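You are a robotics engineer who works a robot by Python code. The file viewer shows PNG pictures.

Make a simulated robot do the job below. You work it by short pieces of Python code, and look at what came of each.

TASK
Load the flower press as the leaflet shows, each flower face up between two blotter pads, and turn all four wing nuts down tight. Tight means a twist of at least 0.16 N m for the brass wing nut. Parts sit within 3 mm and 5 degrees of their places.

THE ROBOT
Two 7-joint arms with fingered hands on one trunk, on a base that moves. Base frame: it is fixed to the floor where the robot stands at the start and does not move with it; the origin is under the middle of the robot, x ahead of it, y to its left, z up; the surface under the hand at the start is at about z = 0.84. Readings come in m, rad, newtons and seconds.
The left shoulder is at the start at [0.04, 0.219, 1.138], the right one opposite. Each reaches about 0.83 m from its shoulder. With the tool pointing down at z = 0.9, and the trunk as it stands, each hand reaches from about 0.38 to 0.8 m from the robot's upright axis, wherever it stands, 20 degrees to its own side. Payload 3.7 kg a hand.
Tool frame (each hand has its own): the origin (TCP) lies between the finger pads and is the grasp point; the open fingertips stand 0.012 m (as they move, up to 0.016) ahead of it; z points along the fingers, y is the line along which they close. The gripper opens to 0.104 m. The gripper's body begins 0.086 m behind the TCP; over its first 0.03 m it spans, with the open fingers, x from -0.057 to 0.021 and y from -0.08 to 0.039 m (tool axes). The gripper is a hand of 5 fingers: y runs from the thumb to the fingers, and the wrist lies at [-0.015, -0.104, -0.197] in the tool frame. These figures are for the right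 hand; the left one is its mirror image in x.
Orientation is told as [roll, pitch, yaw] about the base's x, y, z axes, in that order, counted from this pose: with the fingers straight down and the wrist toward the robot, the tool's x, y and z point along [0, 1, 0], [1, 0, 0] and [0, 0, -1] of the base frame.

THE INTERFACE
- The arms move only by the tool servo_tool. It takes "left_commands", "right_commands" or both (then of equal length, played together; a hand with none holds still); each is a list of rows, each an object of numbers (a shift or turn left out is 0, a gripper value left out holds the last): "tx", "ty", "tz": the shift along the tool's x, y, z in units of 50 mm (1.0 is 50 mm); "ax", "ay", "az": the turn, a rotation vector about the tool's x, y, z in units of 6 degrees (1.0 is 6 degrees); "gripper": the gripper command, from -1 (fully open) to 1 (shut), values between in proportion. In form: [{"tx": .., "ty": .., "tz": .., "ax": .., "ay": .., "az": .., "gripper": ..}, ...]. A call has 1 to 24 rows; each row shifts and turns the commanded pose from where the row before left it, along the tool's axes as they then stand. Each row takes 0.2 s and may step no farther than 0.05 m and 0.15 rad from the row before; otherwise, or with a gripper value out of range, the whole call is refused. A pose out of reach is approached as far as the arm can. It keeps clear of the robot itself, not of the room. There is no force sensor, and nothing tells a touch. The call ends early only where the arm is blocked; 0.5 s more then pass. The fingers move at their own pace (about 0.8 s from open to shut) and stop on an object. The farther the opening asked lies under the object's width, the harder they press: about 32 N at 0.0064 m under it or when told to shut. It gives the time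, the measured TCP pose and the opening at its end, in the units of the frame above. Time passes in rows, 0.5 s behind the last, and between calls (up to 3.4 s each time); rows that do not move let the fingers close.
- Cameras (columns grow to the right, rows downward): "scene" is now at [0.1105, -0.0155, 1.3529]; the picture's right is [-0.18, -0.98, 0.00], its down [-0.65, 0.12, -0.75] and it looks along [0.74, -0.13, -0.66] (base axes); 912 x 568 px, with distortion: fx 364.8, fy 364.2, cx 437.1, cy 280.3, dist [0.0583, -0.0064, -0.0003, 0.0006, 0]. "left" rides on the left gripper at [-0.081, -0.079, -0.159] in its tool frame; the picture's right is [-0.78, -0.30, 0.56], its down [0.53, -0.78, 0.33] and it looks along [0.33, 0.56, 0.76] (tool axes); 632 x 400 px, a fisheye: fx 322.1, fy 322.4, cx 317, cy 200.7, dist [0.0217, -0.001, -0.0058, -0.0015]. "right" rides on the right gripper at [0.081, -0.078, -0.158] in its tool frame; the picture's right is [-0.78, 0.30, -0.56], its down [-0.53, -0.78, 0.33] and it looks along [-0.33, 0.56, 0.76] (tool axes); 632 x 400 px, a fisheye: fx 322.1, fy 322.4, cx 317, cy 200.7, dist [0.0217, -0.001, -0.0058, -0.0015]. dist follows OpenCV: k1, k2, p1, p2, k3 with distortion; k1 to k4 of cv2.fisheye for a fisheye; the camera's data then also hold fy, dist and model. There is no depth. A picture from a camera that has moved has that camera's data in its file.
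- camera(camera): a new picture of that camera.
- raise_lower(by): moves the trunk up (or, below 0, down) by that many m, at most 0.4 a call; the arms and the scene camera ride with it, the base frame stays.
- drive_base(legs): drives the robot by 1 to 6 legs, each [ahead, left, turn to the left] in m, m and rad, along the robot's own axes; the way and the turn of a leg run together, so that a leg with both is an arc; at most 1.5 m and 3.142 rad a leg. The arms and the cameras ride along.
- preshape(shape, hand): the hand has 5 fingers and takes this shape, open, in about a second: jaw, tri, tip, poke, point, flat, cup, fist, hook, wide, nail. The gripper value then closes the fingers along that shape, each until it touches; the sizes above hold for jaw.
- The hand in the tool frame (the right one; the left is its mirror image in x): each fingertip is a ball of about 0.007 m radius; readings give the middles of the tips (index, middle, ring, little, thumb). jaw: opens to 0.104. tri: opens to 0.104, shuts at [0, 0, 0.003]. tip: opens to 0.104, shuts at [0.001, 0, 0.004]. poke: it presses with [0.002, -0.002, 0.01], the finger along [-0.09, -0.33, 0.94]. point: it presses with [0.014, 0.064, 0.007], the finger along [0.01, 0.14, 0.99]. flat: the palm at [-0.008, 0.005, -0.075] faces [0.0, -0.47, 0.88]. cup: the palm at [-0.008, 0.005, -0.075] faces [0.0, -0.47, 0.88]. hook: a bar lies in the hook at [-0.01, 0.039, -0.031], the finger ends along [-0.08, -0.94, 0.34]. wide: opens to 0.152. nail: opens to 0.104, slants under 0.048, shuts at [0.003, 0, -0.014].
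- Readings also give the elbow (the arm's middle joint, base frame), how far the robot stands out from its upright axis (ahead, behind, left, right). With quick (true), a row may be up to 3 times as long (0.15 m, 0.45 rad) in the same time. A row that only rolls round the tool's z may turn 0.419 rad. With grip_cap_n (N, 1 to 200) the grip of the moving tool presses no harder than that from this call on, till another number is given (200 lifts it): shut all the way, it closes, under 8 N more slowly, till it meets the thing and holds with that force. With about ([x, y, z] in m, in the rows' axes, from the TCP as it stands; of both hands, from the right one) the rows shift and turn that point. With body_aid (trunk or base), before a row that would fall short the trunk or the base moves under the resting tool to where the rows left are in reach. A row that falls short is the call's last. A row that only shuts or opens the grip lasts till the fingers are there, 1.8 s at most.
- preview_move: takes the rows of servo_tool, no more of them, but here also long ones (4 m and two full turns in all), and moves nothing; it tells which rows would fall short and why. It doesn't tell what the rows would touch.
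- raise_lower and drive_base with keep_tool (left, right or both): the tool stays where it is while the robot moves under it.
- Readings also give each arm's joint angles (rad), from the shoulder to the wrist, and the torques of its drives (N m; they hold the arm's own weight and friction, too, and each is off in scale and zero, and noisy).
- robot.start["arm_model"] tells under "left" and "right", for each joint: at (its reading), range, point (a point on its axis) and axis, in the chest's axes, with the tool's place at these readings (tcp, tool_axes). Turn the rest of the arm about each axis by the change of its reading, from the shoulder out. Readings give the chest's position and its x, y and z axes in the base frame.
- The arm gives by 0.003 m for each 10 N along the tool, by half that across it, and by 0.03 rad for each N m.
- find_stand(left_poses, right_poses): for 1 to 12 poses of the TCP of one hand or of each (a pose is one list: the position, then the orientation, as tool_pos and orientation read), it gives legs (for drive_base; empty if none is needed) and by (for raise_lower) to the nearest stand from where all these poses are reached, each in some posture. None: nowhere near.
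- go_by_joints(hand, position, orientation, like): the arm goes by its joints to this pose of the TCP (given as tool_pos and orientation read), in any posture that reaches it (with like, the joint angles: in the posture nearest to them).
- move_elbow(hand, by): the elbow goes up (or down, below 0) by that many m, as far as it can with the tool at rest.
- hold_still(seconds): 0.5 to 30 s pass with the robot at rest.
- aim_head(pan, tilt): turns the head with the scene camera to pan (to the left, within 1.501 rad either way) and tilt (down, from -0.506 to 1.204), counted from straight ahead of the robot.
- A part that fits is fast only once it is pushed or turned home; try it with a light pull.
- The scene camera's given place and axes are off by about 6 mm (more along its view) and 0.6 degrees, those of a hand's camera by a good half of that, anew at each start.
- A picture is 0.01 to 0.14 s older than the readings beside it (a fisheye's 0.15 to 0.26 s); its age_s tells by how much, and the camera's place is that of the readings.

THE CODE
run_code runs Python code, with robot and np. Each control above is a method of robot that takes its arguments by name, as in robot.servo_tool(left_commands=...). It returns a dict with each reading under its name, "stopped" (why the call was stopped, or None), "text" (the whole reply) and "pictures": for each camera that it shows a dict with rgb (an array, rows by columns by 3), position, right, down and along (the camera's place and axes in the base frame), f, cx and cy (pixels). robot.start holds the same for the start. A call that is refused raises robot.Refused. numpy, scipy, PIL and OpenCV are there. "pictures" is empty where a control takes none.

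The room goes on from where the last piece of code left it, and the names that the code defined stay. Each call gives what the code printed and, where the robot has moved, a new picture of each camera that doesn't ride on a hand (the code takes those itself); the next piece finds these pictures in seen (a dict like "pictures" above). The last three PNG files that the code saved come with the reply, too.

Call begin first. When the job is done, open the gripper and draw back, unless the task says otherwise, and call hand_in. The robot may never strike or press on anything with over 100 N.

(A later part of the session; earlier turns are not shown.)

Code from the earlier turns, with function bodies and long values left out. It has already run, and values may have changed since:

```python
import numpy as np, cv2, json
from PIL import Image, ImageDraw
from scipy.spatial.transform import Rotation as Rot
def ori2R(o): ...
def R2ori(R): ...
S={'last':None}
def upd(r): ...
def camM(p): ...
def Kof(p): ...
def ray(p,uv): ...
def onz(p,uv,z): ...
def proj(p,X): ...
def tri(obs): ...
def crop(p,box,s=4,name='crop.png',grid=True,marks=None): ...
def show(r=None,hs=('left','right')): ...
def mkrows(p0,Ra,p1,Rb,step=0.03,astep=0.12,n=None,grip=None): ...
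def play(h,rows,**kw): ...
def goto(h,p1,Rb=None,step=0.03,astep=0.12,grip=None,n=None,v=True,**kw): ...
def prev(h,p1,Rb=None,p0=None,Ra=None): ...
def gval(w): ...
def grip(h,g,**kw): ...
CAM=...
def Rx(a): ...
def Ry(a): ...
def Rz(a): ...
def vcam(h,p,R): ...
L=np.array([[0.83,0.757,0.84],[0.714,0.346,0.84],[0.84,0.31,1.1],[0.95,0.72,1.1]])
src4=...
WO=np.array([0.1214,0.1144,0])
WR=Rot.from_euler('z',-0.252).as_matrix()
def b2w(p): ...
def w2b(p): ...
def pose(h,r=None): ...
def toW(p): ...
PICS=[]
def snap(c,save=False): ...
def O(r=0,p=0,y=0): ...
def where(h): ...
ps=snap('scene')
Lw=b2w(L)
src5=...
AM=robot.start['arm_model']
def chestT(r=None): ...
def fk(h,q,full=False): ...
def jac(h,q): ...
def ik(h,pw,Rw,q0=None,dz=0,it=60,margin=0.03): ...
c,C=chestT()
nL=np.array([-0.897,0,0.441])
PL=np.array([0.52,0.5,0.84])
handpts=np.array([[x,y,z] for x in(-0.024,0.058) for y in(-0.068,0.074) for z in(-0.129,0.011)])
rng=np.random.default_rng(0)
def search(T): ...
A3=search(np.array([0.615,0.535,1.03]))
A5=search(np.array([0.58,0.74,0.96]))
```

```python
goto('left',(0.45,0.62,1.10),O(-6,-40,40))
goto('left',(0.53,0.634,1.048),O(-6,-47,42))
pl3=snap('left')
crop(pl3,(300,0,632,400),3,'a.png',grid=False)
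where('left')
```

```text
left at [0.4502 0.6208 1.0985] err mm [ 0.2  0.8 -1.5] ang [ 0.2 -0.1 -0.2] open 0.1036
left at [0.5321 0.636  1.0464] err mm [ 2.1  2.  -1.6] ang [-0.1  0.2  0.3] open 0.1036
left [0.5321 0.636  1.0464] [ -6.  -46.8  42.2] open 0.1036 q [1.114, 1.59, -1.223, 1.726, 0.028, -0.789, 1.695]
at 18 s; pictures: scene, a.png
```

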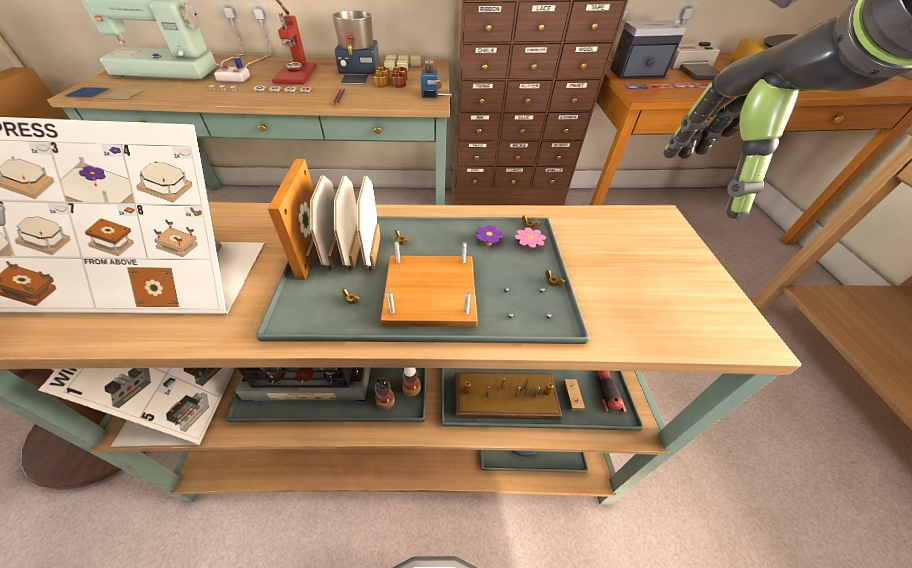

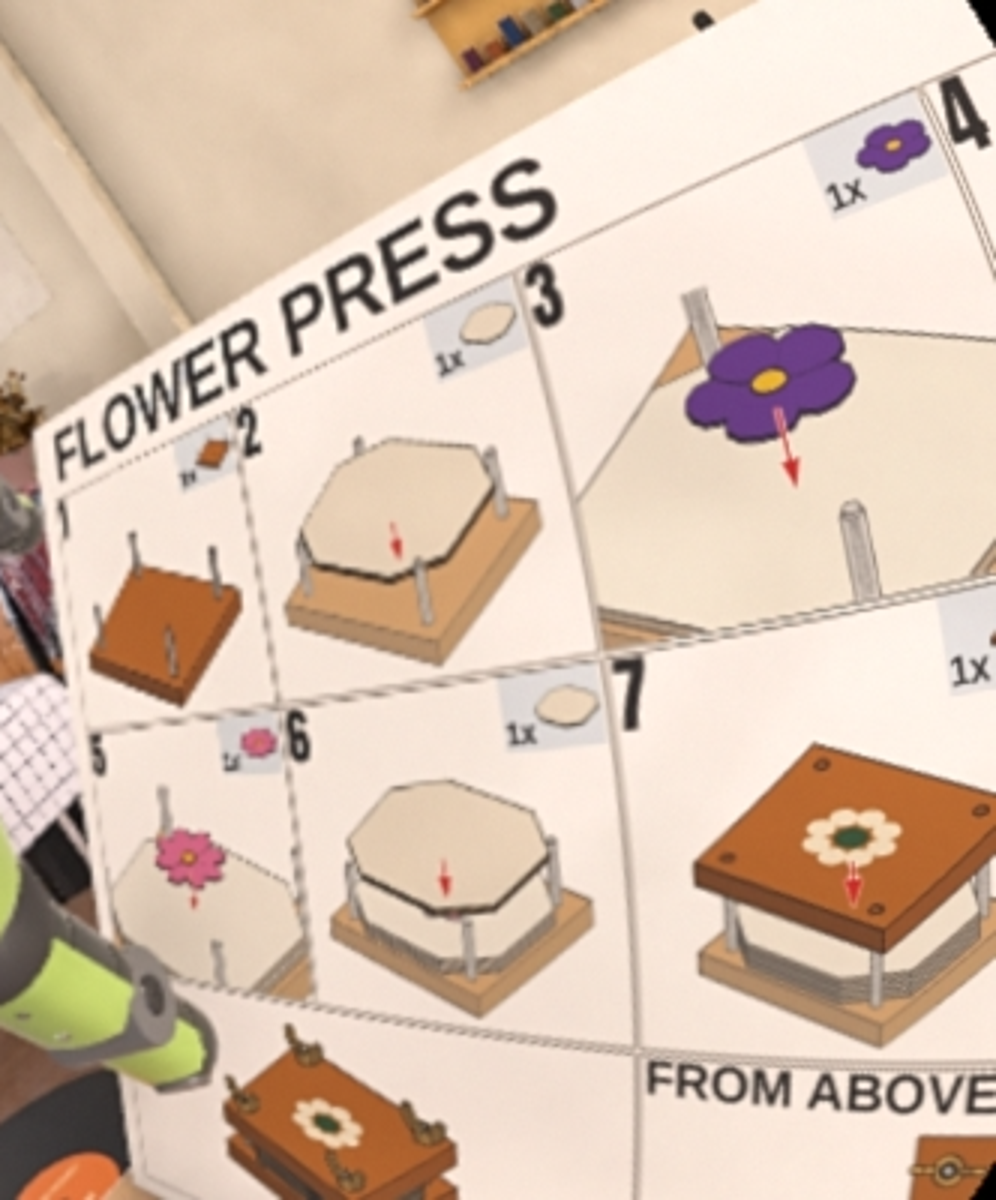

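```python
src6=r'''
def rect(p,o,ex,ey,w,h,res):
    nx,ny=int(w/res),int(h/res)
    gx,gy=np.meshgrid((np.arange(nx)+.5)*res,(np.arange(ny)+.5)*res)
    X=np.array(o)+gx[...,None]*np.array(ex)+gy[...,None]*np.array(ey)
    u=proj(p,X.reshape(-1,3)).reshape(ny,nx,2).astype(np.float32)
    return cv2.remap(p['rgb'],u[...,0],u[...,1],cv2.INTER_CUBIC)
def topview(p,xr,yr,z,res=0.0002,name=None,tick=0.01,marks=None):
    # up = +x, left = +y
    im=rect(p,(xr[1],yr[1],z),(0,-1,0),(-1,0,0),yr[1]-yr[0],xr[1]-xr[0],res)
    I=Image.fromarray(im);d=ImageDraw.Draw(I)
    for y in np.arange(np.ceil(yr[0]/tick),yr[1]/tick)*tick:
        X=(yr[1]-y)/res;d.line([X,0,X,8],fill=(255,255,0));d.text((X+2,8),'%.0f'%(y*1000),fill=(255,255,0))
    for x in np.arange(np.ceil(xr[0]/tick),xr[1]/tick)*tick:
        Y=(xr[1]-x)/res;d.line([0,Y,8,Y],fill=(255,255,0));d.text((10,Y-5),'%.0f'%(x*1000),fill=(255,255,0))
    if marks is not None:
        for m in marks:
            X=(yr[1]-m[1])/res;Y=(xr[1]-m[0])/res
            d.line([X-6,Y,X+6,Y],fill=(255,0,0));d.line([X,Y-6,X,Y+6],fill=(255,0,0))
    if name: I.save(name)
    return I
def hcat(ims,name):
    W=sum(i.width for i in ims);H=max(i.height for i in ims);I=Image.new('RGB',(W,H));x=0
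    for i in ims: I.paste(i,(x,0));x+=i.width
    if name: I.save(name)
    return I
def vcat(ims,name):
    H=sum(i.height for i in ims);W=max(i.width for i in ims);I=Image.new('RGB',(W,H));x=0
    for i in ims: I.paste(i,(0,x));x+=i.height
    if name: I.save(name)
    return I
'''
open('lib.py','a').write(src6); exec(src6)
dn=np.array([-0.441,0,-0.897])
goto('left',(0.47,0.72,1.04),O(0,-45,35))
print(prev('left',(0.48,0.825,0.985),O(5,-42,28)))
goto('left',(0.48,0.825,0.985),O(5,-42,28))
pl5=snap('left')
Image.fromarray(rect(pl3,(0.648,0.70,1.1),(0,-1,0),dn,0.26,0.2,0.00022)).save('a.png')
Image.fromarray(rect(pl5,(0.63,0.82,1.064),(0,-1,0),dn,0.26,0.24,0.00025)).save('b.png')
```

```text
left at [0.4688 0.7204 1.0407] err mm [-1.2  0.4  0.7] ang [-0.  -0.3  0.1] open 0.1036
every row is in reach
left fingertips at the last pose, as now bent (base frame): [[0.837, 0.797, 1.023], [0.833, 0.814, 1.024], [0.827, 0.829, 1.029], [0.808, 0.839, 1.042], [0.75, 0.783, 0.946]]
left at [0.4796 0.8251 0.9876] err mm [-0.4  0.1  2.6] ang [ 0.3 -0.   0.2] open 0.1036
at 23 s; pictures: scene, a.png, b.png
```

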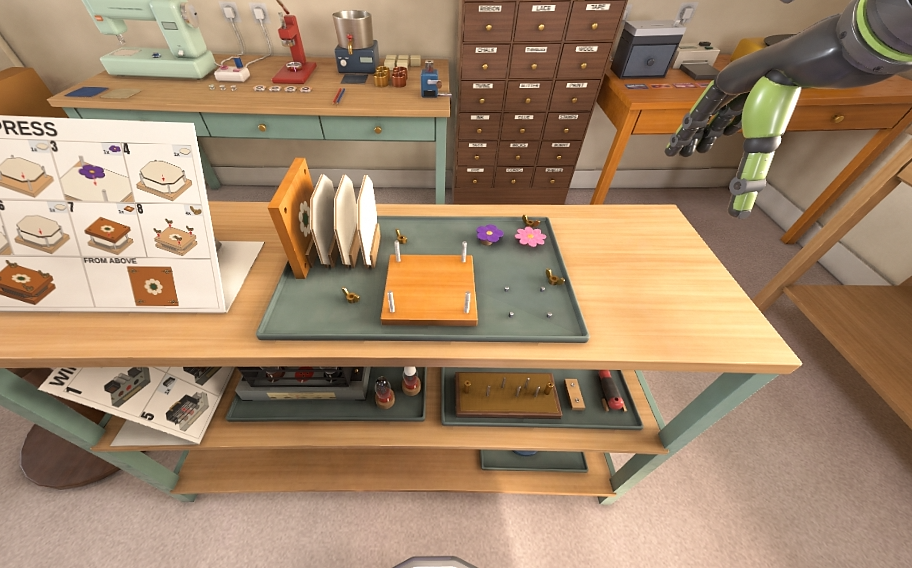

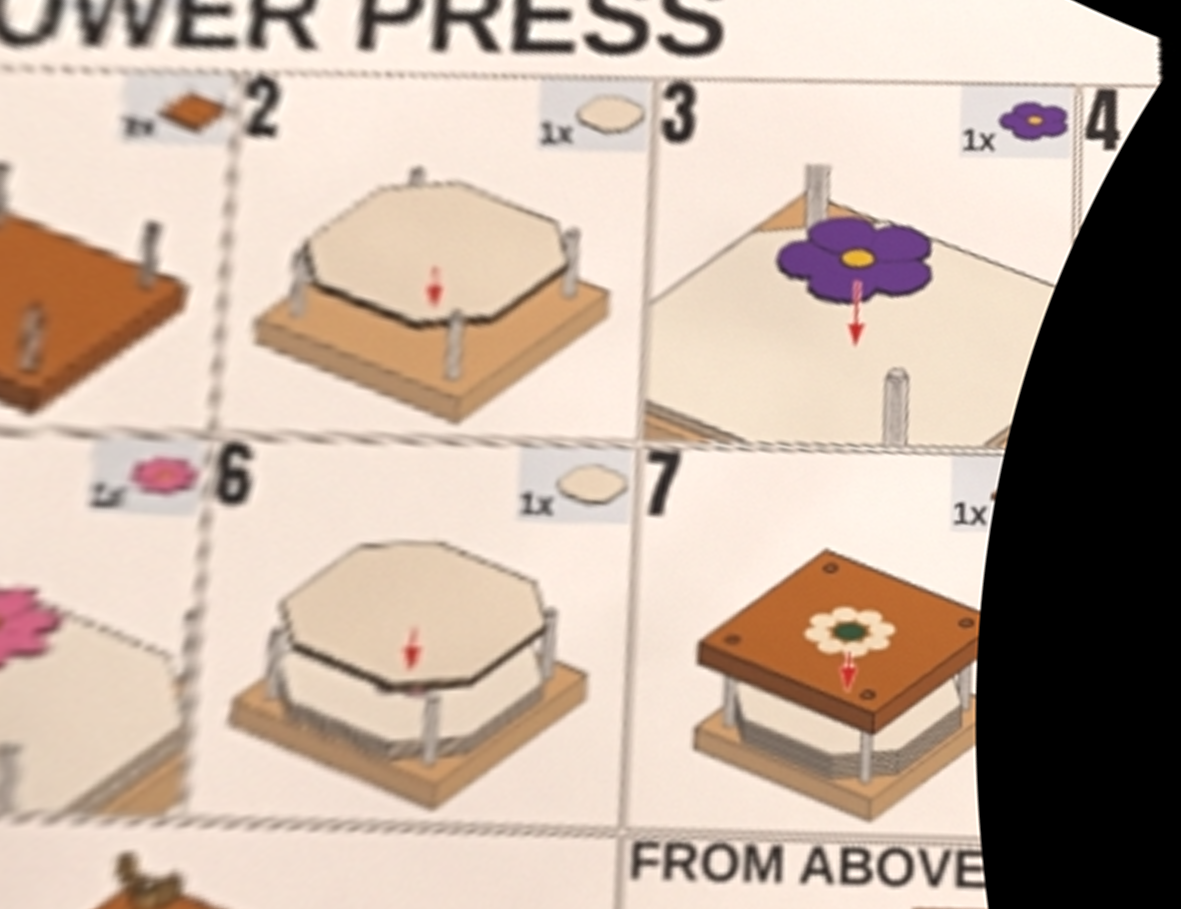

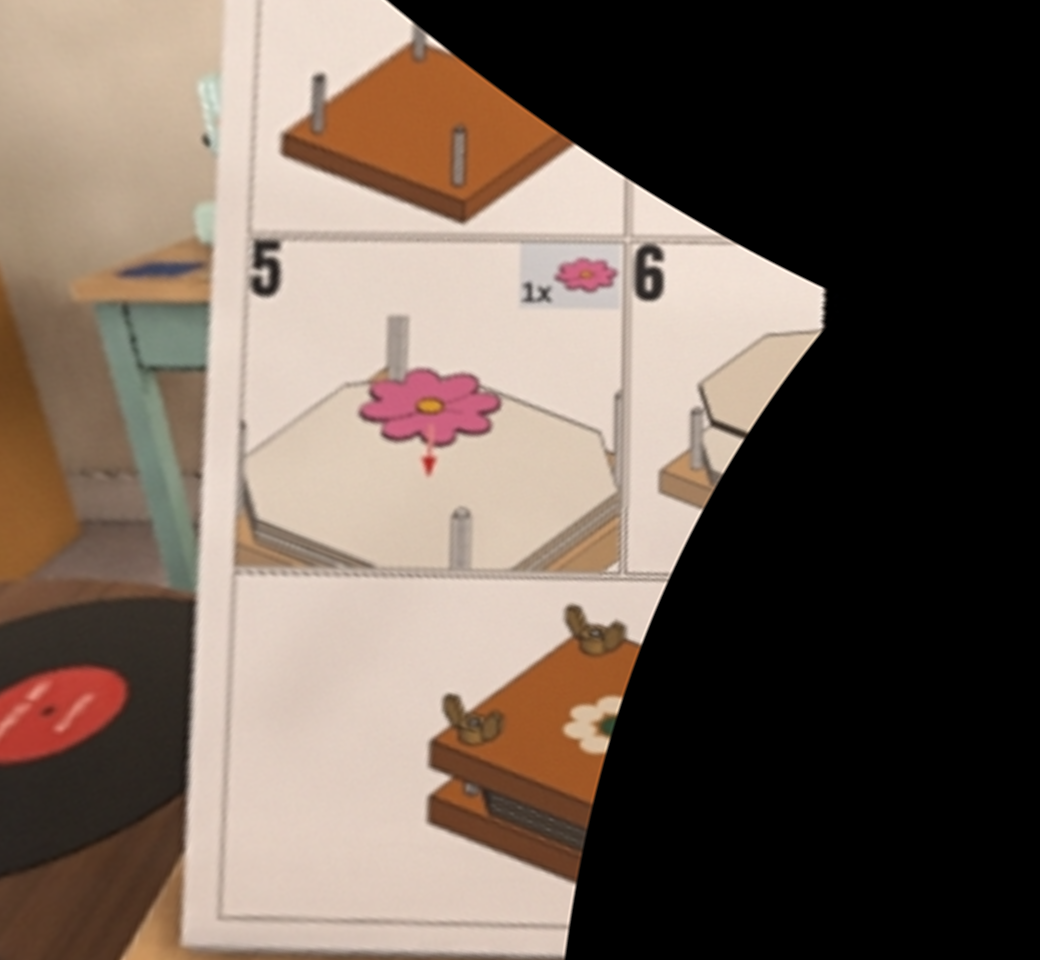

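```python
goto('left',(0.42,0.65,1.10),O(0,-20,20))
goto('left',(0.45,0.33,1.14),O(0,0,0))
CAL=[]
for p,o in [((0.55,-0.13,0.99),(0,0,0)),((0.60,-0.10,0.97),(0,0,35)),((0.66,-0.26,0.96),(0,0,10))]:
    print(prev('right',p,O(*o))[:60])
    goto('right',p,O(*o)); robot.hold_still(seconds=0.5)
    CAL.append(snap('right'))
for i,p in enumerate(CAL[-3:]): crop(p,(0,0,460,400),2.4,'abc'[i]+'.png')
```

```text
left at [0.418  0.6504 1.0994] err mm [-2.   0.4 -0.6] ang [-0.3 -0.2 -0.4] open 0.1036
left at [0.4377 0.4778 1.1206] err mm [-12.3 147.8 -19.4] ang [ 1.2 -8.9  8.6] open 0.1036
every row is in reach
right fingertips at the last pose, as 
right at [ 0.5503 -0.1304  0.991 ] err mm [ 0.3 -0.4  1. ] ang [-0.1  0.2  0. ] open 0.1035
every row is in reach
right fingertips at the last pose, as 
right at [ 0.6005 -0.099   0.9681] err mm [ 0.5  1.  -1.9] ang [ 0.  -0.3 -0.3] open 0.1035
every row is in reach
right fingertips at the last pose, as 
right at [ 0.6589 -0.2606  0.9611] err mm [-1.1 -0.6  1.1] ang [0.2 0.1 0.1] open 0.1035
at 36 s; pictures: scene, a.png, b.png, c.png
```

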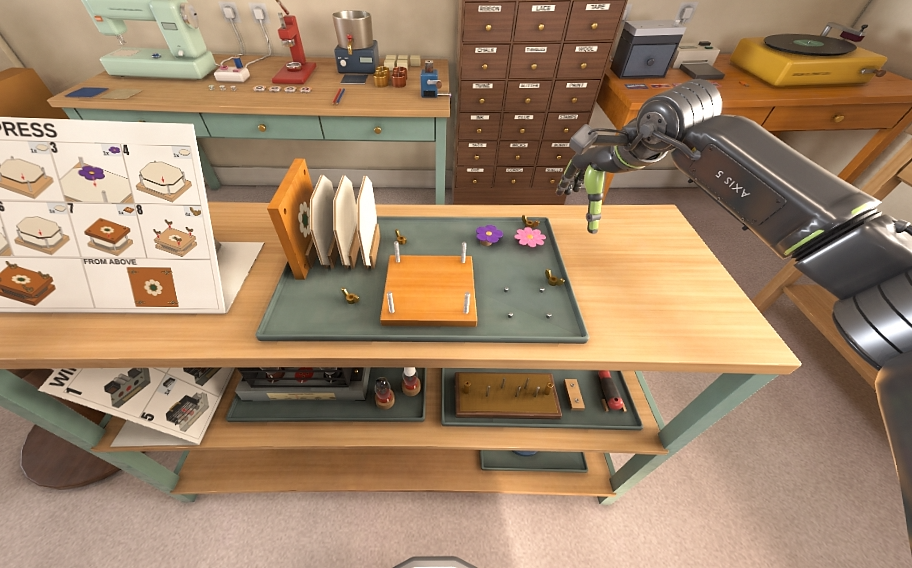

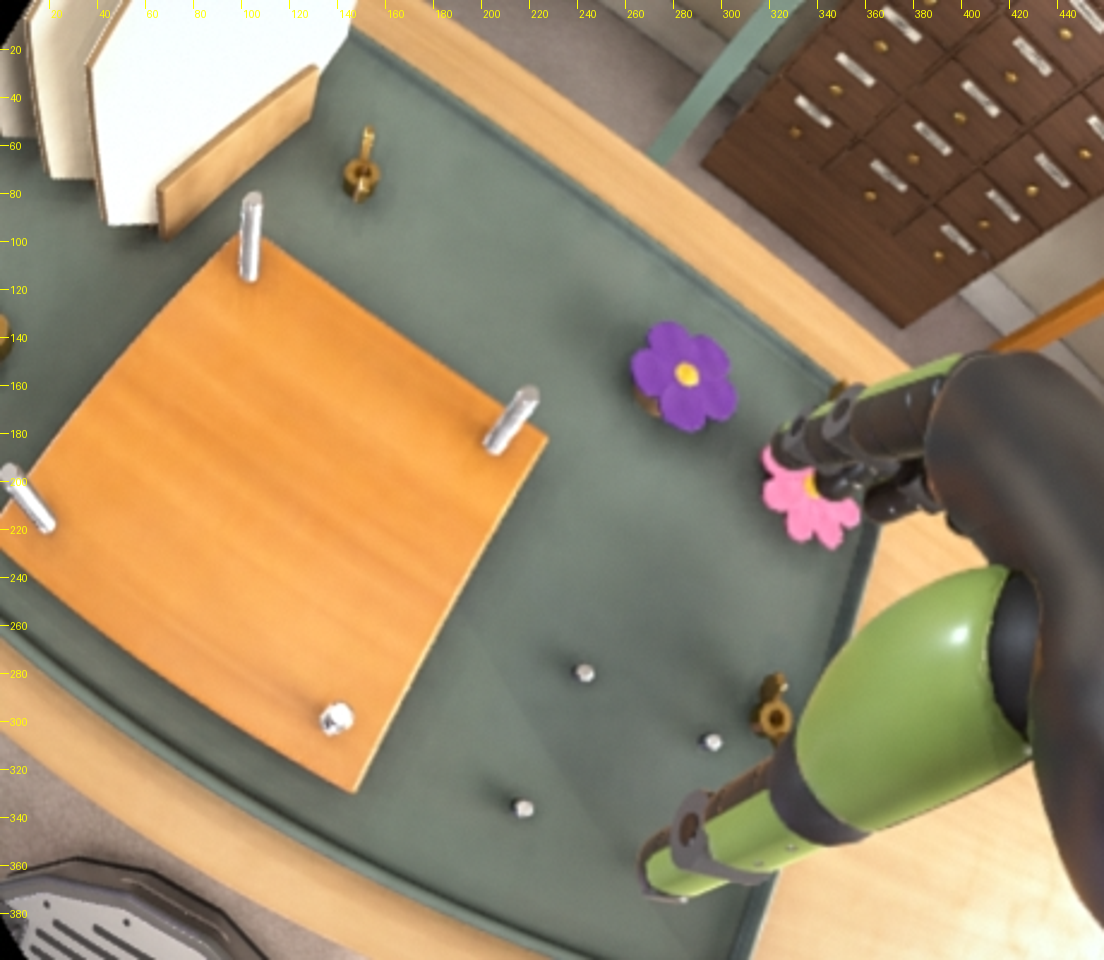

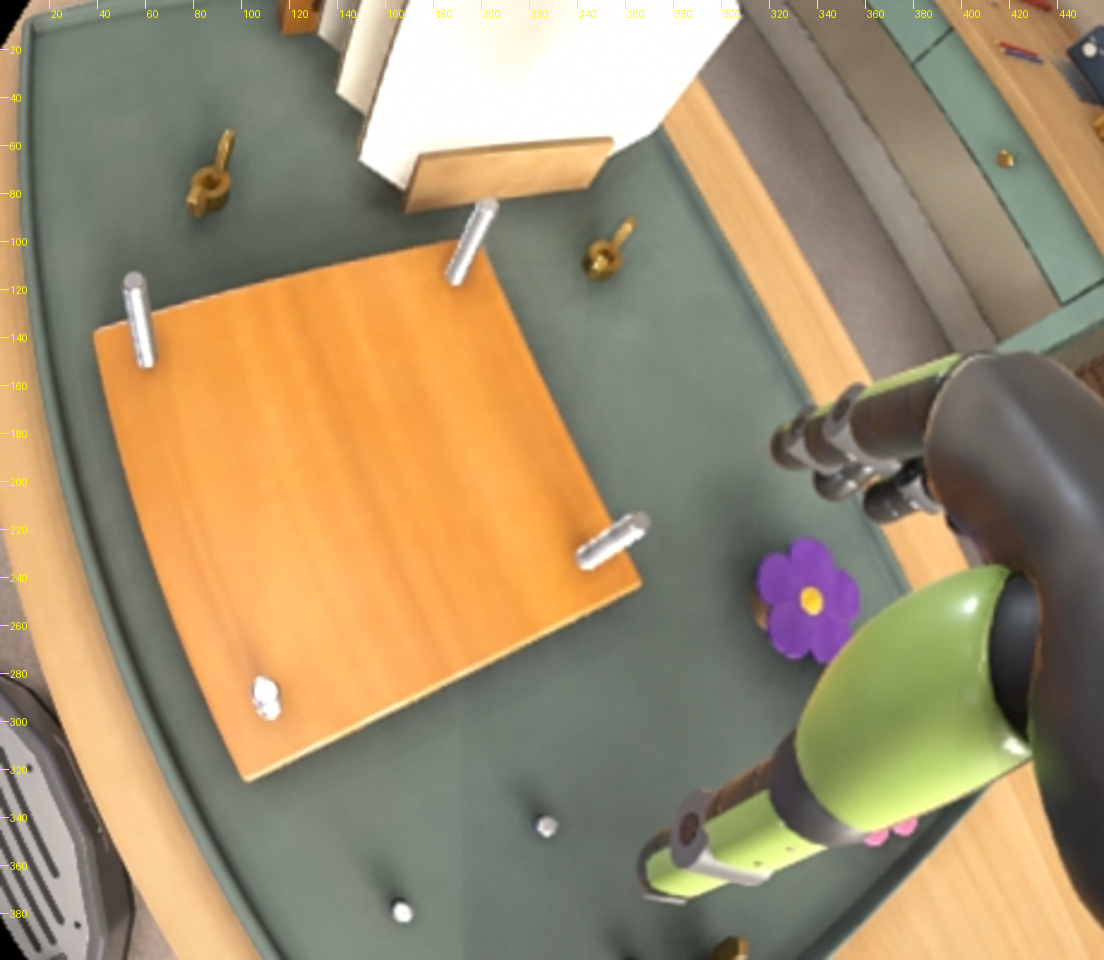

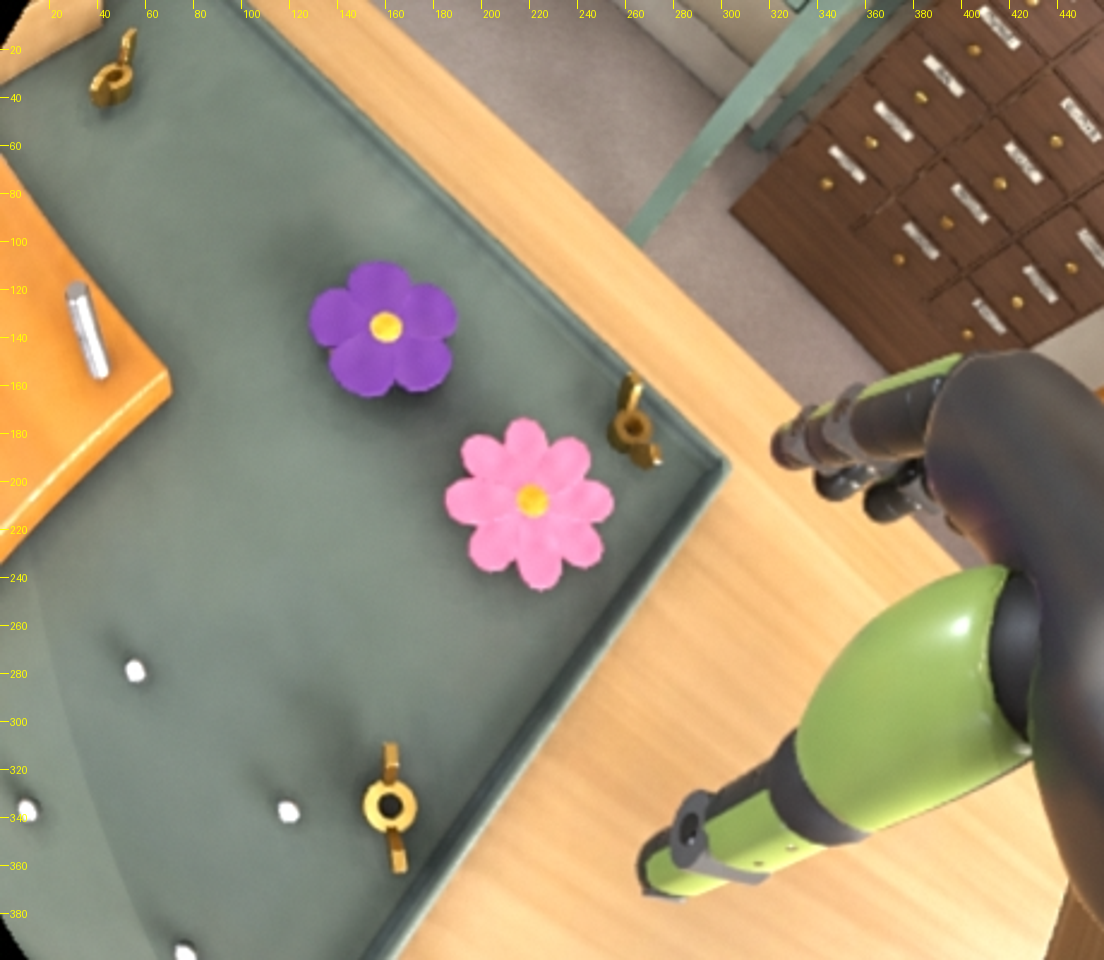

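```python
src7=r'''
def play(h,rows,**kw):
    for i in range(0,len(rows),24):
        r=upd(robot.servo_tool(**{h+'_commands':rows[i:i+24]},**kw))
        extra=[l for l in r['text'].split('\n') if not any(l.startswith(k+':') for k in r.keys())]
        if extra: print('TEXT',extra)
        if r['stopped']:
            print('STOPPED',r['stopped']); break
        if any('short' in l for l in extra): break
    return r
'''
open('lib.py','a').write(src7); exec(src7)
where('left')
print(prev('left',(0.45,0.33,1.14),O(0,0,0)))
for p,o in [((0.62,-0.16,1.0),(0,-20,60)),((0.66,-0.12,1.02),(0,15,20)),((0.55,-0.20,0.97),(30,0,10)),((0.56,-0.12,0.99),(0,-30,0)),((0.55,-0.02,1.03),(-15,-10,-35))]:
    t=prev('right',p,O(*o));print(t[:200])
    if not t.startswith('every'): continue
    goto('right',p,O(*o)); robot.hold_still(seconds=0.5)
    CAL.append(snap('right'))
vcat([hcat([Image.fromarray(p['rgb']) for p in CAL[i:i+2]],None) for i in range(3,len(CAL),2)],'a.png')
```

```text
left [0.4379 0.479  1.1214] [ 0.5 -8.9  8.5] open 0.1036 q [0.098, 2.571, -0.461, 1.862, -0.489, 0.375, 2.978]
left hand would fall short: row 1, 2, 3, 4 (row 1: joint 2, 7 at its end (1 is at the shoulder); short by 0.029 m and 0.035 rad; another posture of the arm reaches the last pose; with body_aid the robot looks for a place from which the rows are in reach)
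left fingertips at the last pose, as now bent (base frame): [[0.692, 0.3, 1.137], [0.697, 0.316, 1.136], [0.703, 0.332, 1.14], [0.703, 0.347, 1.159], [0.58, 0.335, 1.138]]
right hand would fall short: row 2, 3, 4, 5, 6, 7 (row 2: joint 7 at its end (1 is at the shoulder); short by 0.003 m and 0.017 rad; another posture of the arm reaches the last pose; with body_aid the
every row is in reach
right fingertips at the last pose, as now bent (base frame): [[0.785, -0.155, 1.001], [0.787, -0.171, 0.999], [0.79, -0.188, 1.003], [0.795, -0.203, 1.022], [0.674, -0.172, 1.032
right at [ 0.6588 -0.116   1.0169] err mm [-1.2  4.  -3.1] ang [-0.   0.3 -0.2] open 0.1035
every row is in reach
right fingertips at the last pose, as now bent (base frame): [[0.663, -0.218, 0.972], [0.663, -0.233, 0.963], [0.662, -0.249, 0.958], [0.658, -0.272, 0.967], [0.546, -0.216, 0.97
right at [ 0.5508 -0.2043  0.9703] err mm [ 0.8 -4.3  0.3] ang [-0.2 -0.2  0.3] open 0.1035
every row is in reach
right fingertips at the last pose, as now bent (base frame): [[0.686, -0.149, 1.018], [0.683, -0.166, 1.017], [0.677, -0.182, 1.021], [0.662, -0.193, 1.036], [0.586, -0.129, 0.96
right at [ 0.5606 -0.119   0.9904] err mm [0.6 1.  0.4] ang [ 0.1 -0.   0.1] open 0.1035
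every row is in reach
right fingertips at the last pose, as now bent (base frame): [[0.69, -0.084, 1.037], [0.678, -0.095, 1.04], [0.665, -0.104, 1.048], [0.654, -0.106, 1.07], [0.611, 0.0, 1.019]]
right at [ 0.5499 -0.019   1.0308] err mm [-0.1  1.   0.8] ang [ 0.1 -0.1  0.2] open 0.1035
at 46 s; pictures: scene, a.png
```

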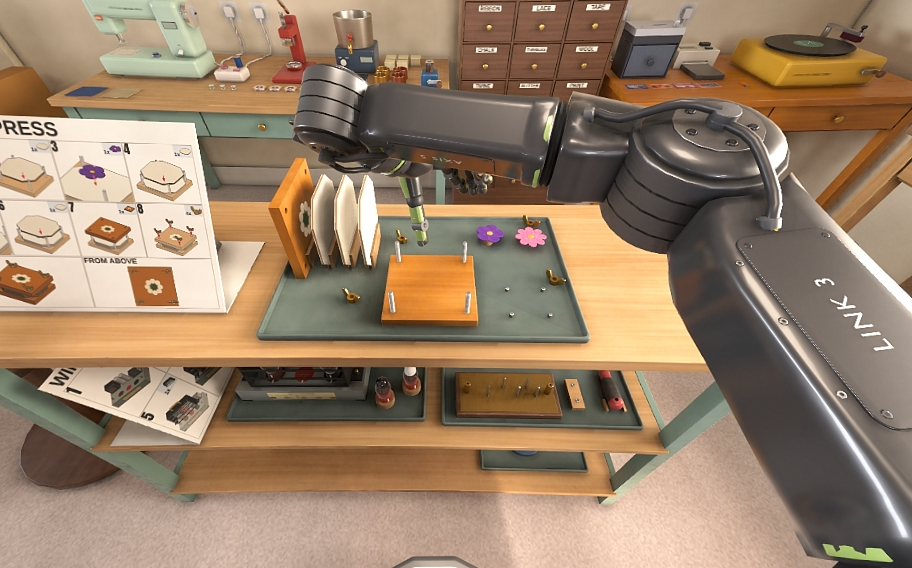

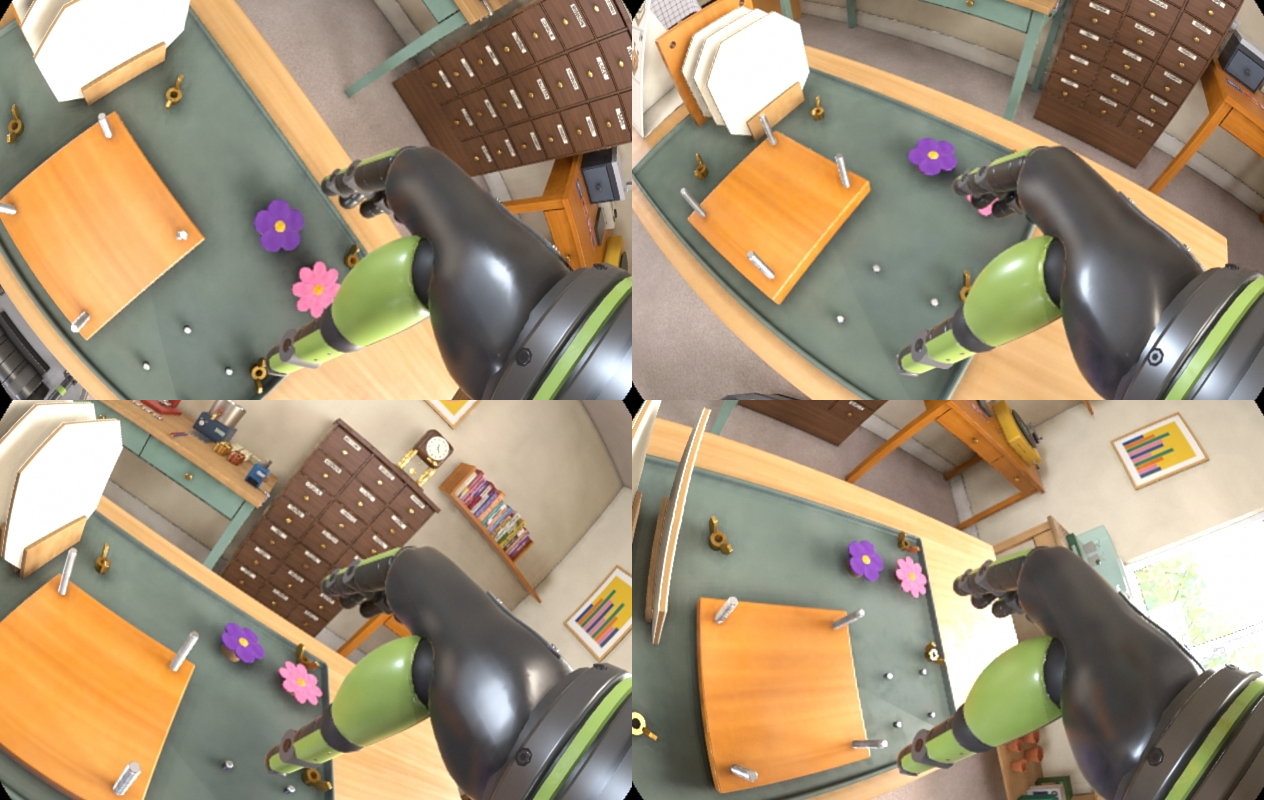

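```python
src8=r'''
def jpath(h,q1,n=10,q0=None):
    q0=np.array(S['last'][h+'_joint angles'] if q0 is None else q0);c,C=chestT()
    for s in np.linspace(0,1,n+1):
        p,R,P,A=fk(h,q0+(np.array(q1)-q0)*s,True)
        print('%.1f'%s,'tcp',(C@p+c).round(3),'wrist',(C@P[5]+c).round(3),'elbow',(C@P[3]+c).round(3),'cam',(C@(p+R@CAM[h][0])+c).round(3))
def gj(h,p,R,like=None):
    kw={} if like is None else {'like':[float(v) for v in like]}
    r=upd(robot.go_by_joints(hand=h,position=[float(v) for v in w2b(p)],orientation=[float(v) for v in R2ori(WR@R)],**kw))
    if r['stopped']: print('STOPPED',r['stopped'])
    where(h);return r
'''
open('lib.py','a').write(src8); exec(src8)
goto('right',(0.52,-0.28,1.08),O(0,0,10))
q,e,P=ik('left',(0.40,0.36,1.13),O(0,0,0),q0=[1.457, 1.009, -0.667, 1.953, 1.279, -1.908, 0.712])
print(q,e);jpath('left',q)
```

```text
right at [ 0.52   -0.2815  1.0815] err mm [ 0.  -1.5  1.5] ang [-0.   0.1  0. ] open 0.1035
[ 1.3095  1.2929 -0.5339  2.0359  1.4398 -1.8005  0.6088] 1.2775122137610453e-06
0.0 tcp [0.435 0.478 1.123] wrist [0.3   0.47  1.302] elbow [0.031 0.403 1.396] cam [0.345 0.381 1.267]
0.1 tcp [0.469 0.474 1.168] wrist [0.285 0.484 1.295] elbow [0.005 0.434 1.369] cam [0.334 0.39  1.281]
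0.2 tcp [0.487 0.489 1.216] wrist [0.275 0.492 1.286] elbow [-0.013  0.462  1.336] cam [0.33  0.401 1.291]
0.3 tcp [0.491 0.518 1.25 ] wrist [0.27  0.494 1.277] elbow [-0.022  0.486  1.299] cam [0.334 0.412 1.298]
0.4 tcp [0.487 0.548 1.26 ] wrist [0.271 0.491 1.27 ] elbow [-0.022  0.506  1.261] cam [0.345 0.421 1.303]
0.5 tcp [0.482 0.566 1.246] wrist [0.276 0.483 1.267] elbow [-0.012  0.521  1.224] cam [0.358 0.426 1.304]
0.6 tcp [0.479 0.56  1.214] wrist [0.282 0.469 1.269] elbow [0.006 0.531 1.191] cam [0.372 0.421 1.3  ]
0.7 tcp [0.475 0.528 1.178] wrist [0.289 0.451 1.276] elbow [0.032 0.537 1.164] cam [0.382 0.401 1.293]
0.8 tcp [0.464 0.475 1.149] wrist [0.295 0.429 1.288] elbow [0.064 0.537 1.143] cam [0.38  0.365 1.287]
0.9 tcp [0.439 0.414 1.133] wrist [0.298 0.404 1.306] elbow [0.1   0.532 1.131] cam [0.361 0.32  1.285]
1.0 tcp [0.4  0.36 1.13] wrist [0.296 0.375 1.327] elbow [0.138 0.522 1.128] cam [0.321 0.279 1.289]
at 48 s; pictures: scene
```

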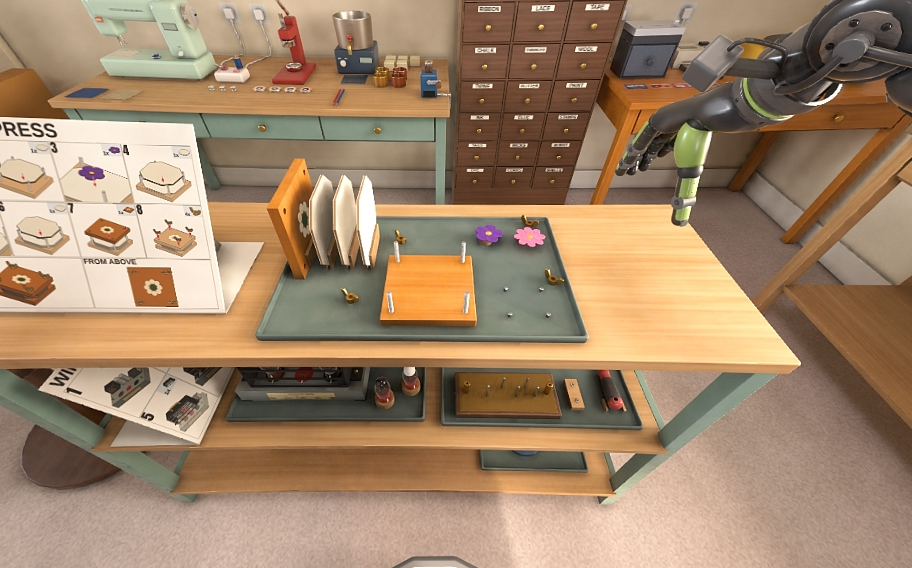

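```python
gj('left',(0.40,0.36,1.13),O(0,0,0),like=q)
CALL=[]
for p,o in [((0.55,0.15,1.08),(0,0,0)),((0.58,0.05,1.07),(0,0,-30)),((0.62,0.02,1.07),(15,0,10)),((0.50,0.10,1.0),(0,-20,-10)),((0.48,0.22,1.03),(-25,-10,-10))]:
    t=prev('left',p,O(*o));print(t[:200].split('\n')[0])
    if not t.startswith('every'): continue
    goto('left',p,O(*o)); robot.hold_still(seconds=0.5)
    CALL.append(snap('left'))
vcat([hcat([Image.fromarray(p['rgb']) for p in CALL[i:i+2]],None) for i in range(0,len(CALL),2)],'a.png')
```

```text
left [0.3992 0.36   1.1294] [ 0.2 -0.2 -0.2] open 0.1037 q [1.288, 1.307, -0.517, 2.058, 1.445, -1.792, 0.614]
every row is in reach
left at [0.5501 0.1497 1.0805] err mm [ 0.1 -0.3  0.5] ang [-0.3  0.3  0. ] open 0.1037
every row is in reach
left at [0.5813 0.0506 1.0698] err mm [ 1.3  0.6 -0.2] ang [ 0.1 -0.2  0.3] open 0.1037
every row is in reach
left at [0.62   0.0188 1.0707] err mm [-0.  -1.2  0.7] ang [-0.1  0.5 -0.1] open 0.1037
every row is in reach
left at [0.4984 0.1011 0.9988] err mm [-1.6  1.1 -1.2] ang [-0.  -0.3 -0.2] open 0.1037
every row is in reach
left at [0.481  0.2211 1.0319] err mm [1.  1.1 1.9] ang [0.1 0.2 0.2] open 0.1037
at 63 s; pictures: scene, a.png
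```

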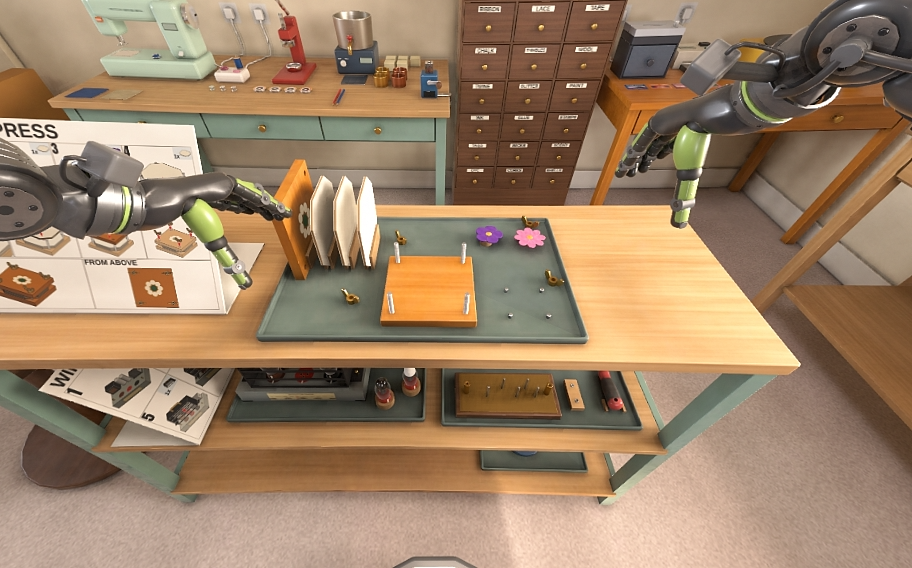

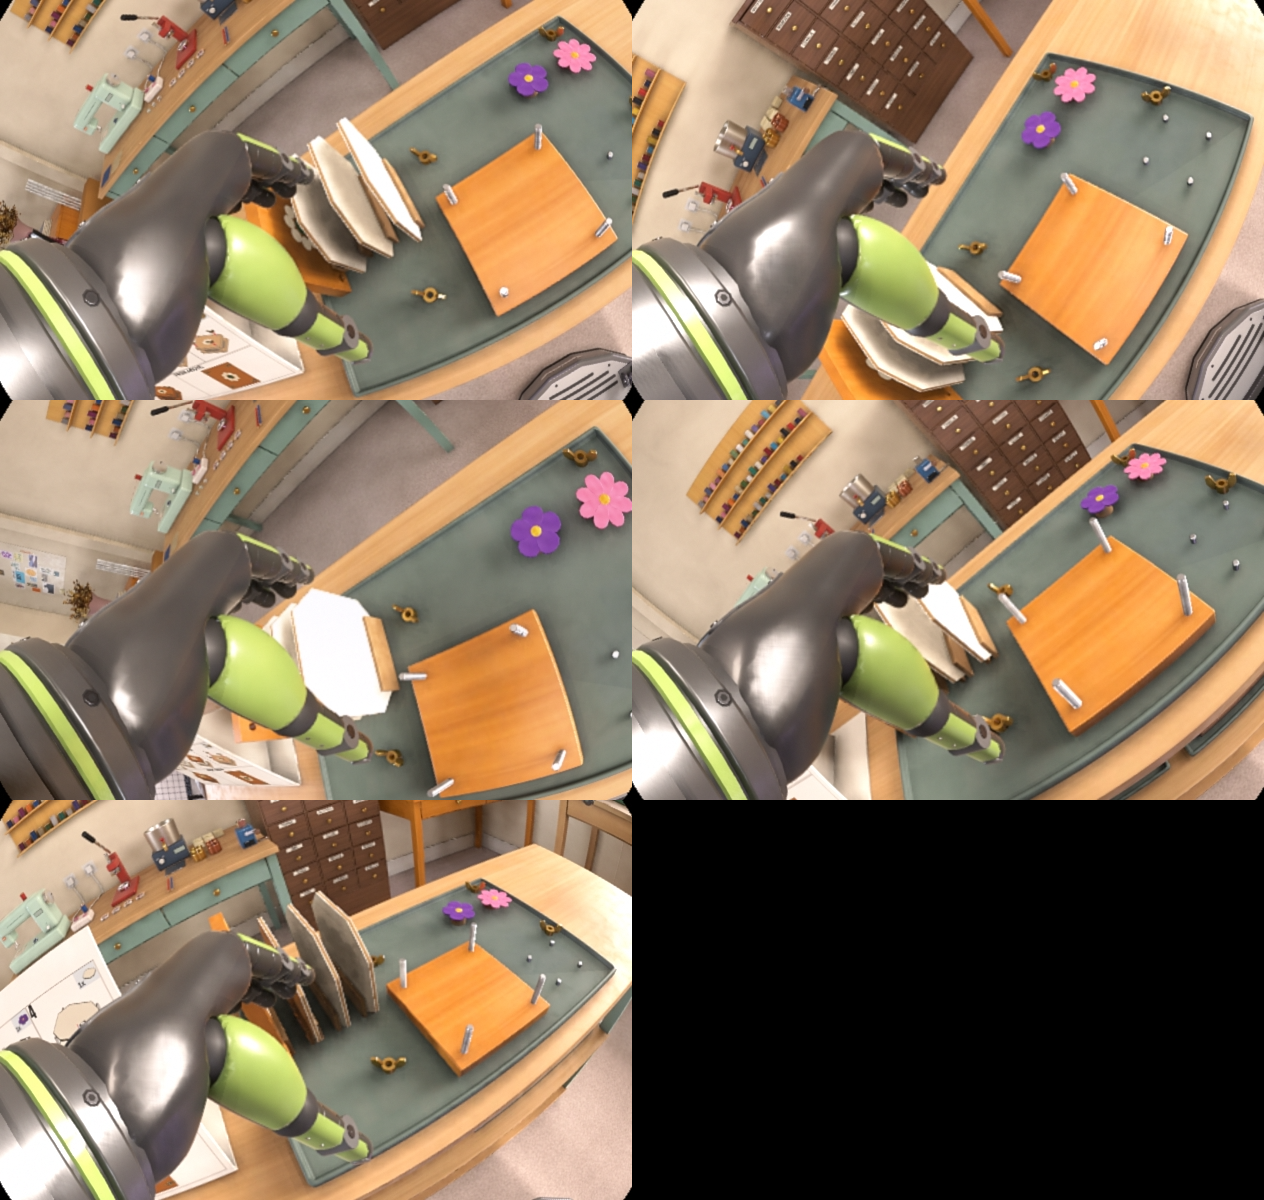

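```python
ps2=snap('scene')
VIEWS=CAL+CALL+[ps,ps2]
a,b,c_=CAL[0],CAL[1],CAL[2]
P0={}
P0['purple']=tri([(a,(285.5,155.5)),(b,(337.5,250)),(c_,(160.5,135.5))])
P0['pink']=tri([(ps,(529.5,236.3)),(c_,(221,208))])
P0['peg1']=tri([(a,(243,280)),(b,(227,343.5)),(c_,(56,279))])
P0['peg2']=tri([(a,(296,308.5)),(c_,(119.5,337.5))])
P0['peg3']=tri([(a,(218,336)),(b,(167,379)),(c_,(11,337))])
P0['peg4']=tri([(ps,(548.6,314.5)),(c_,(77,397))])
for k,v in P0.items(): print(k,v)
def blob(p,uv,kind,rad=9):
    u,v=int(round(uv[0])),int(round(uv[1]));im=p['rgb'].astype(float)
    if u-rad<0 or v-rad<0 or u+rad>=im.shape[1] or v+rad>=im.shape[0]: return None
    w=im[v-rad:v+rad+1,u-rad:u+rad+1]
    if kind=='yellow':
        s=w[...,1]-w[...,2]; 
        if s.max()<40 or s.min()>0: return None
        m=np.clip((s-0.25*s.max())/(0.35*s.max()),0,1)
    else:
        s=w.mean(2);bg=np.median(s)
        if s.max()-bg<40 or np.median(w[...,0]-w[...,1])>5 or abs(np.median(w[...,1]-w[...,2]))>25: return None
        m=np.clip((s-bg-0.3*(s.max()-bg))/(0.3*(s.max()-bg)),0,1)
    n,lab=cv2.connectedComponents((m>0).astype(np.uint8))
    j=np.unravel_index(np.argmax(s),s.shape);m=m*(lab==lab[j])
    if m[0].any() or m[-1].any() or m[:,0].any() or m[:,-1].any(): return None
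    yy,xx=np.mgrid[-rad:rad+1,-rad:rad+1]
    return np.array([u+(m*xx).sum()/m.sum(),v+(m*yy).sum()/m.sum()])
OBS=[]
for i,p in enumerate(VIEWS):
    s=''
    for k,(X,_) in P0.items():
        uv=proj(p,X);q=blob(p,uv,'yellow' if k[:3]!='peg' else 'peg',rad=13 if p['cam']!='scene' else 9)
        if q is not None: OBS.append((i,k,q));s+=' %s %s'%(k,(q-uv).round(1))
    print(i,p['cam'],s)
```

```text
purple (array([ 0.7029, -0.1168,  0.8678]), [array([ 1.1, -0.1]), array([-1., -1.]), array([-0. ,  0.7])])
pink (array([ 0.6953, -0.1948,  0.8664]), [array([2.5, 1.2]), array([-2.2, -6.1])])
peg1 (array([ 0.5571, -0.1357,  0.8551]), [array([ 1.2, -0.7]), array([-1.6, -0.7]), array([0.1, 0.7])])
peg2 (array([ 0.5562, -0.2006,  0.8522]), [array([-0. , -0.2]), array([-0. ,  0.3])])
peg3 (array([ 0.4973, -0.1348,  0.8555]), [array([ 1.1, -0.5]), array([-1.5, -0.5]), array([0.2, 0.3])])
peg4 (array([ 0.4992, -0.1944,  0.8572]), [array([3.5, 0.6]), array([-4.5, -6.4])])
0 right  purple [-0.8  0.3] pink [1.8 4.8] peg1 [-0.5  1.1] peg2 [1.1 0.7] peg3 [-0.8  1.1]
1 right  purple [1.2 0.8] peg1 [1.8 1.6] peg3 [1.8 1.5]
2 right  purple [-0.  -0.4] pink [2.6 6.2] peg1 [-0.3 -0.4] peg2 [0.2 0.2]
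3 right  purple [1.  0.9] pink [2.  6.8] peg1 [1.  1.2] peg2 [1.8 2.4] peg3 [0.8 1.5]
4 right  purple [-0.4 -0.4] peg1 [-0.3 -0.1] peg2 [ 0.2 -0.8] peg3 [-0.7  0.2] peg4 [0.2 4.4]
5 right  purple [0.6 0.7] pink [4.9 4.1] peg1 [1.5 1.5]
6 right  purple [-1.8 -1. ] pink [2.2 1.7] peg1 [-1.1 -0.4] peg2 [ 0.6 -1.2] peg3 [-1.3  0.1] peg4 [1.  1.2]
7 left  purple [-0.9 -6.1] pink [ 3.4 -6.4] peg1 [-0.6 -6.6]
8 left  purple [-1.7 -5.6] pink [ 2.2 -8. ] peg1 [-1.6 -5.8] peg2 [-1.5 -6.8] peg3 [-1.3 -5.7] peg4 [ 1.8 -7.7]
9 left  peg1 [ 1.  -8.3]
10 left  purple [-0.1 -4.8] pink [ 3.8 -6.8] peg1 [ 0.2 -4.7] peg2 [-0.1 -6.5] peg3 [ 0.3 -5.2]
11 left  purple [-1.  -4.7] pink [ 2.5 -5.3] peg2 [-0.1 -6.4] peg3 [-0.4 -5.3] peg4 [ 2.  -4.4]
12 scene  purple [-5.2 -1.8] pink [-2.6 -1.3] peg1 [-5.9 -1.9] peg2 [-6.5 -3.4] peg3 [-6.1 -2.6] peg4 [-3.2 -0.5]
13 scene  purple [-5.1 -2. ] pink [-2.6 -1.3] peg1 [-5.9 -2.1] peg2 [-5.9 -3.3] peg3 [-5.9 -2.3] peg4 [-3.1 -0.3]
at 63 s; pictures: none, as the robot has not moved
```

```python
from scipy.optimize import least_squares
from scipy.sparse import lil_matrix
sift=cv2.SIFT_create(contrastThreshold=0.02)
def handmask(cam):
    m=np.full((400,632),255,np.uint8)
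    if cam=='right': poly=np.array([[312,170],[390,138],[450,145],[520,200],[632,240],[632,400],[420,400],[400,335],[280,385],[255,360],[320,300],[345,235]])
    else: poly=np.array([[322,165],[245,122],[190,128],[110,190],[0,230],[0,400],[190,400],[230,320],[360,372],[380,345],[315,280],[290,225]])
    cv2.fillPoly(m,[poly],0)
    yy,xx=np.mgrid[:400,:632];m[np.hypot(xx-317,yy-200)>335]=0
    return m
FE=[]
for p in VIEWS:
    g=cv2.cvtColor(p['rgb'],cv2.COLOR_RGB2GRAY)
    m=handmask(p['cam']) if p['cam']!='scene' else None
    if m is None:
        m=np.full(g.shape,255,np.uint8);m[:240,610:]=0;m[:300,:295]=0
    kp,de=sift.detectAndCompute(g,m)
    FE.append((np.array([k.pt for k in kp])-0.25,de))
bf=cv2.BFMatcher()
par={}
def find(a):
    while par.setdefault(a,a)!=a: a=par[a]
    return a
for i in range(len(VIEWS)-1):
    for j in range(i+1,len(VIEWS)-1):
        for m,n in bf.knnMatch(FE[i][1],FE[j][1],k=2):
            if m.distance<0.72*n.distance:
                u,v=FE[i][0][m.queryIdx],FE[j][0][m.trainIdx]
                X,e=tri([(VIEWS[i],u),(VIEWS[j],v)])
                if np.abs(e).max()<6: par[find((i,m.queryIdx))]=find((j,m.trainIdx))
tr={}
for a in list(par): tr.setdefault(find(a),[]).append(a)
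TR=[]
for t in tr.values():
    if len({a[0] for a in t})==len(t) and len(t)>=3:
        X,e=tri([(VIEWS[i],FE[i][0][k]) for i,k in t])
        if np.abs(e).max()<8 and np.linalg.norm(X)<5: TR.append((X,[(i,FE[i][0][k]) for i,k in t],0.7))
print(len(TR),[sum(1 for t in TR if any(i==j for j,_ in t[1])) for i in range(len(VIEWS))])
for k in P0: TR.append((P0[k][0],[(i,q) for i,kk,q in OBS if kk==k],0.3 if k[:3]!='peg' else 0.6))
cams=['left','right','scene'];NV=len(VIEWS)
def adj(p,d):
    q=dict(p);M=camM(p);q['position']=p['position']+M@d[:3];M=M@Rot.from_rotvec(d[3:]).as_matrix()
    q['right'],q['down'],q['along']=M.T;return q
byv=[[(n,uv,t[2]) for n,t in enumerate(TR) for j,uv in t[1] if j==i] for i in range(NV)]
def res(x):
    H=x[:18].reshape(3,6);D=x[18:18+6*NV].reshape(NV,6);X=x[18+6*NV:].reshape(-1,3);out=[]
    for i,p in enumerate(VIEWS):
        q=adj(adj(p,H[cams.index(p['cam'])]),D[i])
        idx=[o[0] for o in byv[i]]
        out.append(((proj(q,X[idx]).reshape(-1,2)-np.array([o[1] for o in byv[i]]))/np.array([o[2] for o in byv[i]])[:,None]).ravel())
    out.append((D/np.array([.0004]*3+[.0012]*3)).ravel())
    out.append((H/np.array([[.003]*3+[.006]*3]*2+[[.006]*3+[.012]*3])).ravel())
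    return np.concatenate(out)
x0=np.r_[np.zeros(18+6*NV),np.array([t[0] for t in TR]).ravel()]
sol=least_squares(res,x0,loss='soft_l1',x_scale='jac',max_nfev=40)
x=sol.x;H=x[:18].reshape(3,6);print(H*1000);print((x[18:18+6*NV].reshape(NV,6)*1000).round(1))
print({k:v for k,v in zip(P0,x[-18:].reshape(6,3))});print(np.median(np.abs(sol.fun)),np.sqrt(np.mean(sol.fun**2)))
cov=np.linalg.inv(sol.jac.T@sol.jac);print(np.sqrt(np.diag(cov))[:18].reshape(3,6)*1000,np.sqrt(np.diag(cov))[-18:]*1000)
```

```text
275 [84, 82, 82, 79, 64, 95, 30, 82, 124, 56, 99, 108, 58, 0]
[[-1.1056  3.9488  2.632  -3.708   1.5906  1.1816]
 [-0.1238 -2.758   1.8826 -2.8318  4.17    4.8805]
 [ 3.5626  2.1644  0.7185  1.0154  8.8788  3.0609]]
[[ 0.3 -0.3 -0.1  0.7  0.2 -0.4]
 [-0.   0.2 -0.2  0.9  0.   0.1]
 [ 0.2  0.7 -0.  -1.1 -0.4 -0.5]
 [-0.2 -0.3  0.2 -0.1  0.2 -0.6]
 [ 0.3  0.   0.1 -0.1  0.9  0.9]
 [-1.3 -0.1 -0.   0.3 -0.5  0.8]
 [-0.1 -0.   0.1 -0.9 -0.1  0.1]
 [ 0.2  0.5 -0.8 -0.  -0.2 -0.5]
 [ 1.   0.4 -0.1  0.3 -0.7 -0.3]
 [-0.3 -0.1  0.3 -0.8  0.5  0.5]
 [-0.5 -0.6  0.2  0.2 -0.  -0.7]
 [-0.  -0.1  0.1  0.1  0.4  1.4]
 [-0.   0.  -0.   0.2 -0.1  0. ]
 [ 0.  -0.   0.  -0.2  0.1  0. ]]
{'purple': array([ 0.7059, -0.1171,  0.8679]), 'pink': array([ 0.6939, -0.2001,  0.8682]), 'peg1': array([ 0.5599, -0.1354,  0.8551]), 'peg2': array([ 0.5588, -0.2003,  0.8553]), 'peg3': array([ 0.4998, -0.1341,  0.8556]), 'peg4': array([ 0.4984, -0.1971,  0.8574])}
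0.24408504288891614 1.1859154384275385
[[0.9739 0.8127 1.0232 1.5743 1.5099 1.3915]
 [0.7662 0.7383 0.8643 1.3845 1.5743 1.2906]
 [1.4251 1.4267 2.5164 1.9857 1.8848 1.9619]] [0.6906 0.679  0.7894 0.7318 0.7727 0.8758 0.6984 0.7084 0.8836 0.7412 0.7761 0.942  0.7371 0.7394 0.9038 0.8944 1.1296 1.2968]
at 63 s; pictures: none, as the robot has not moved
```

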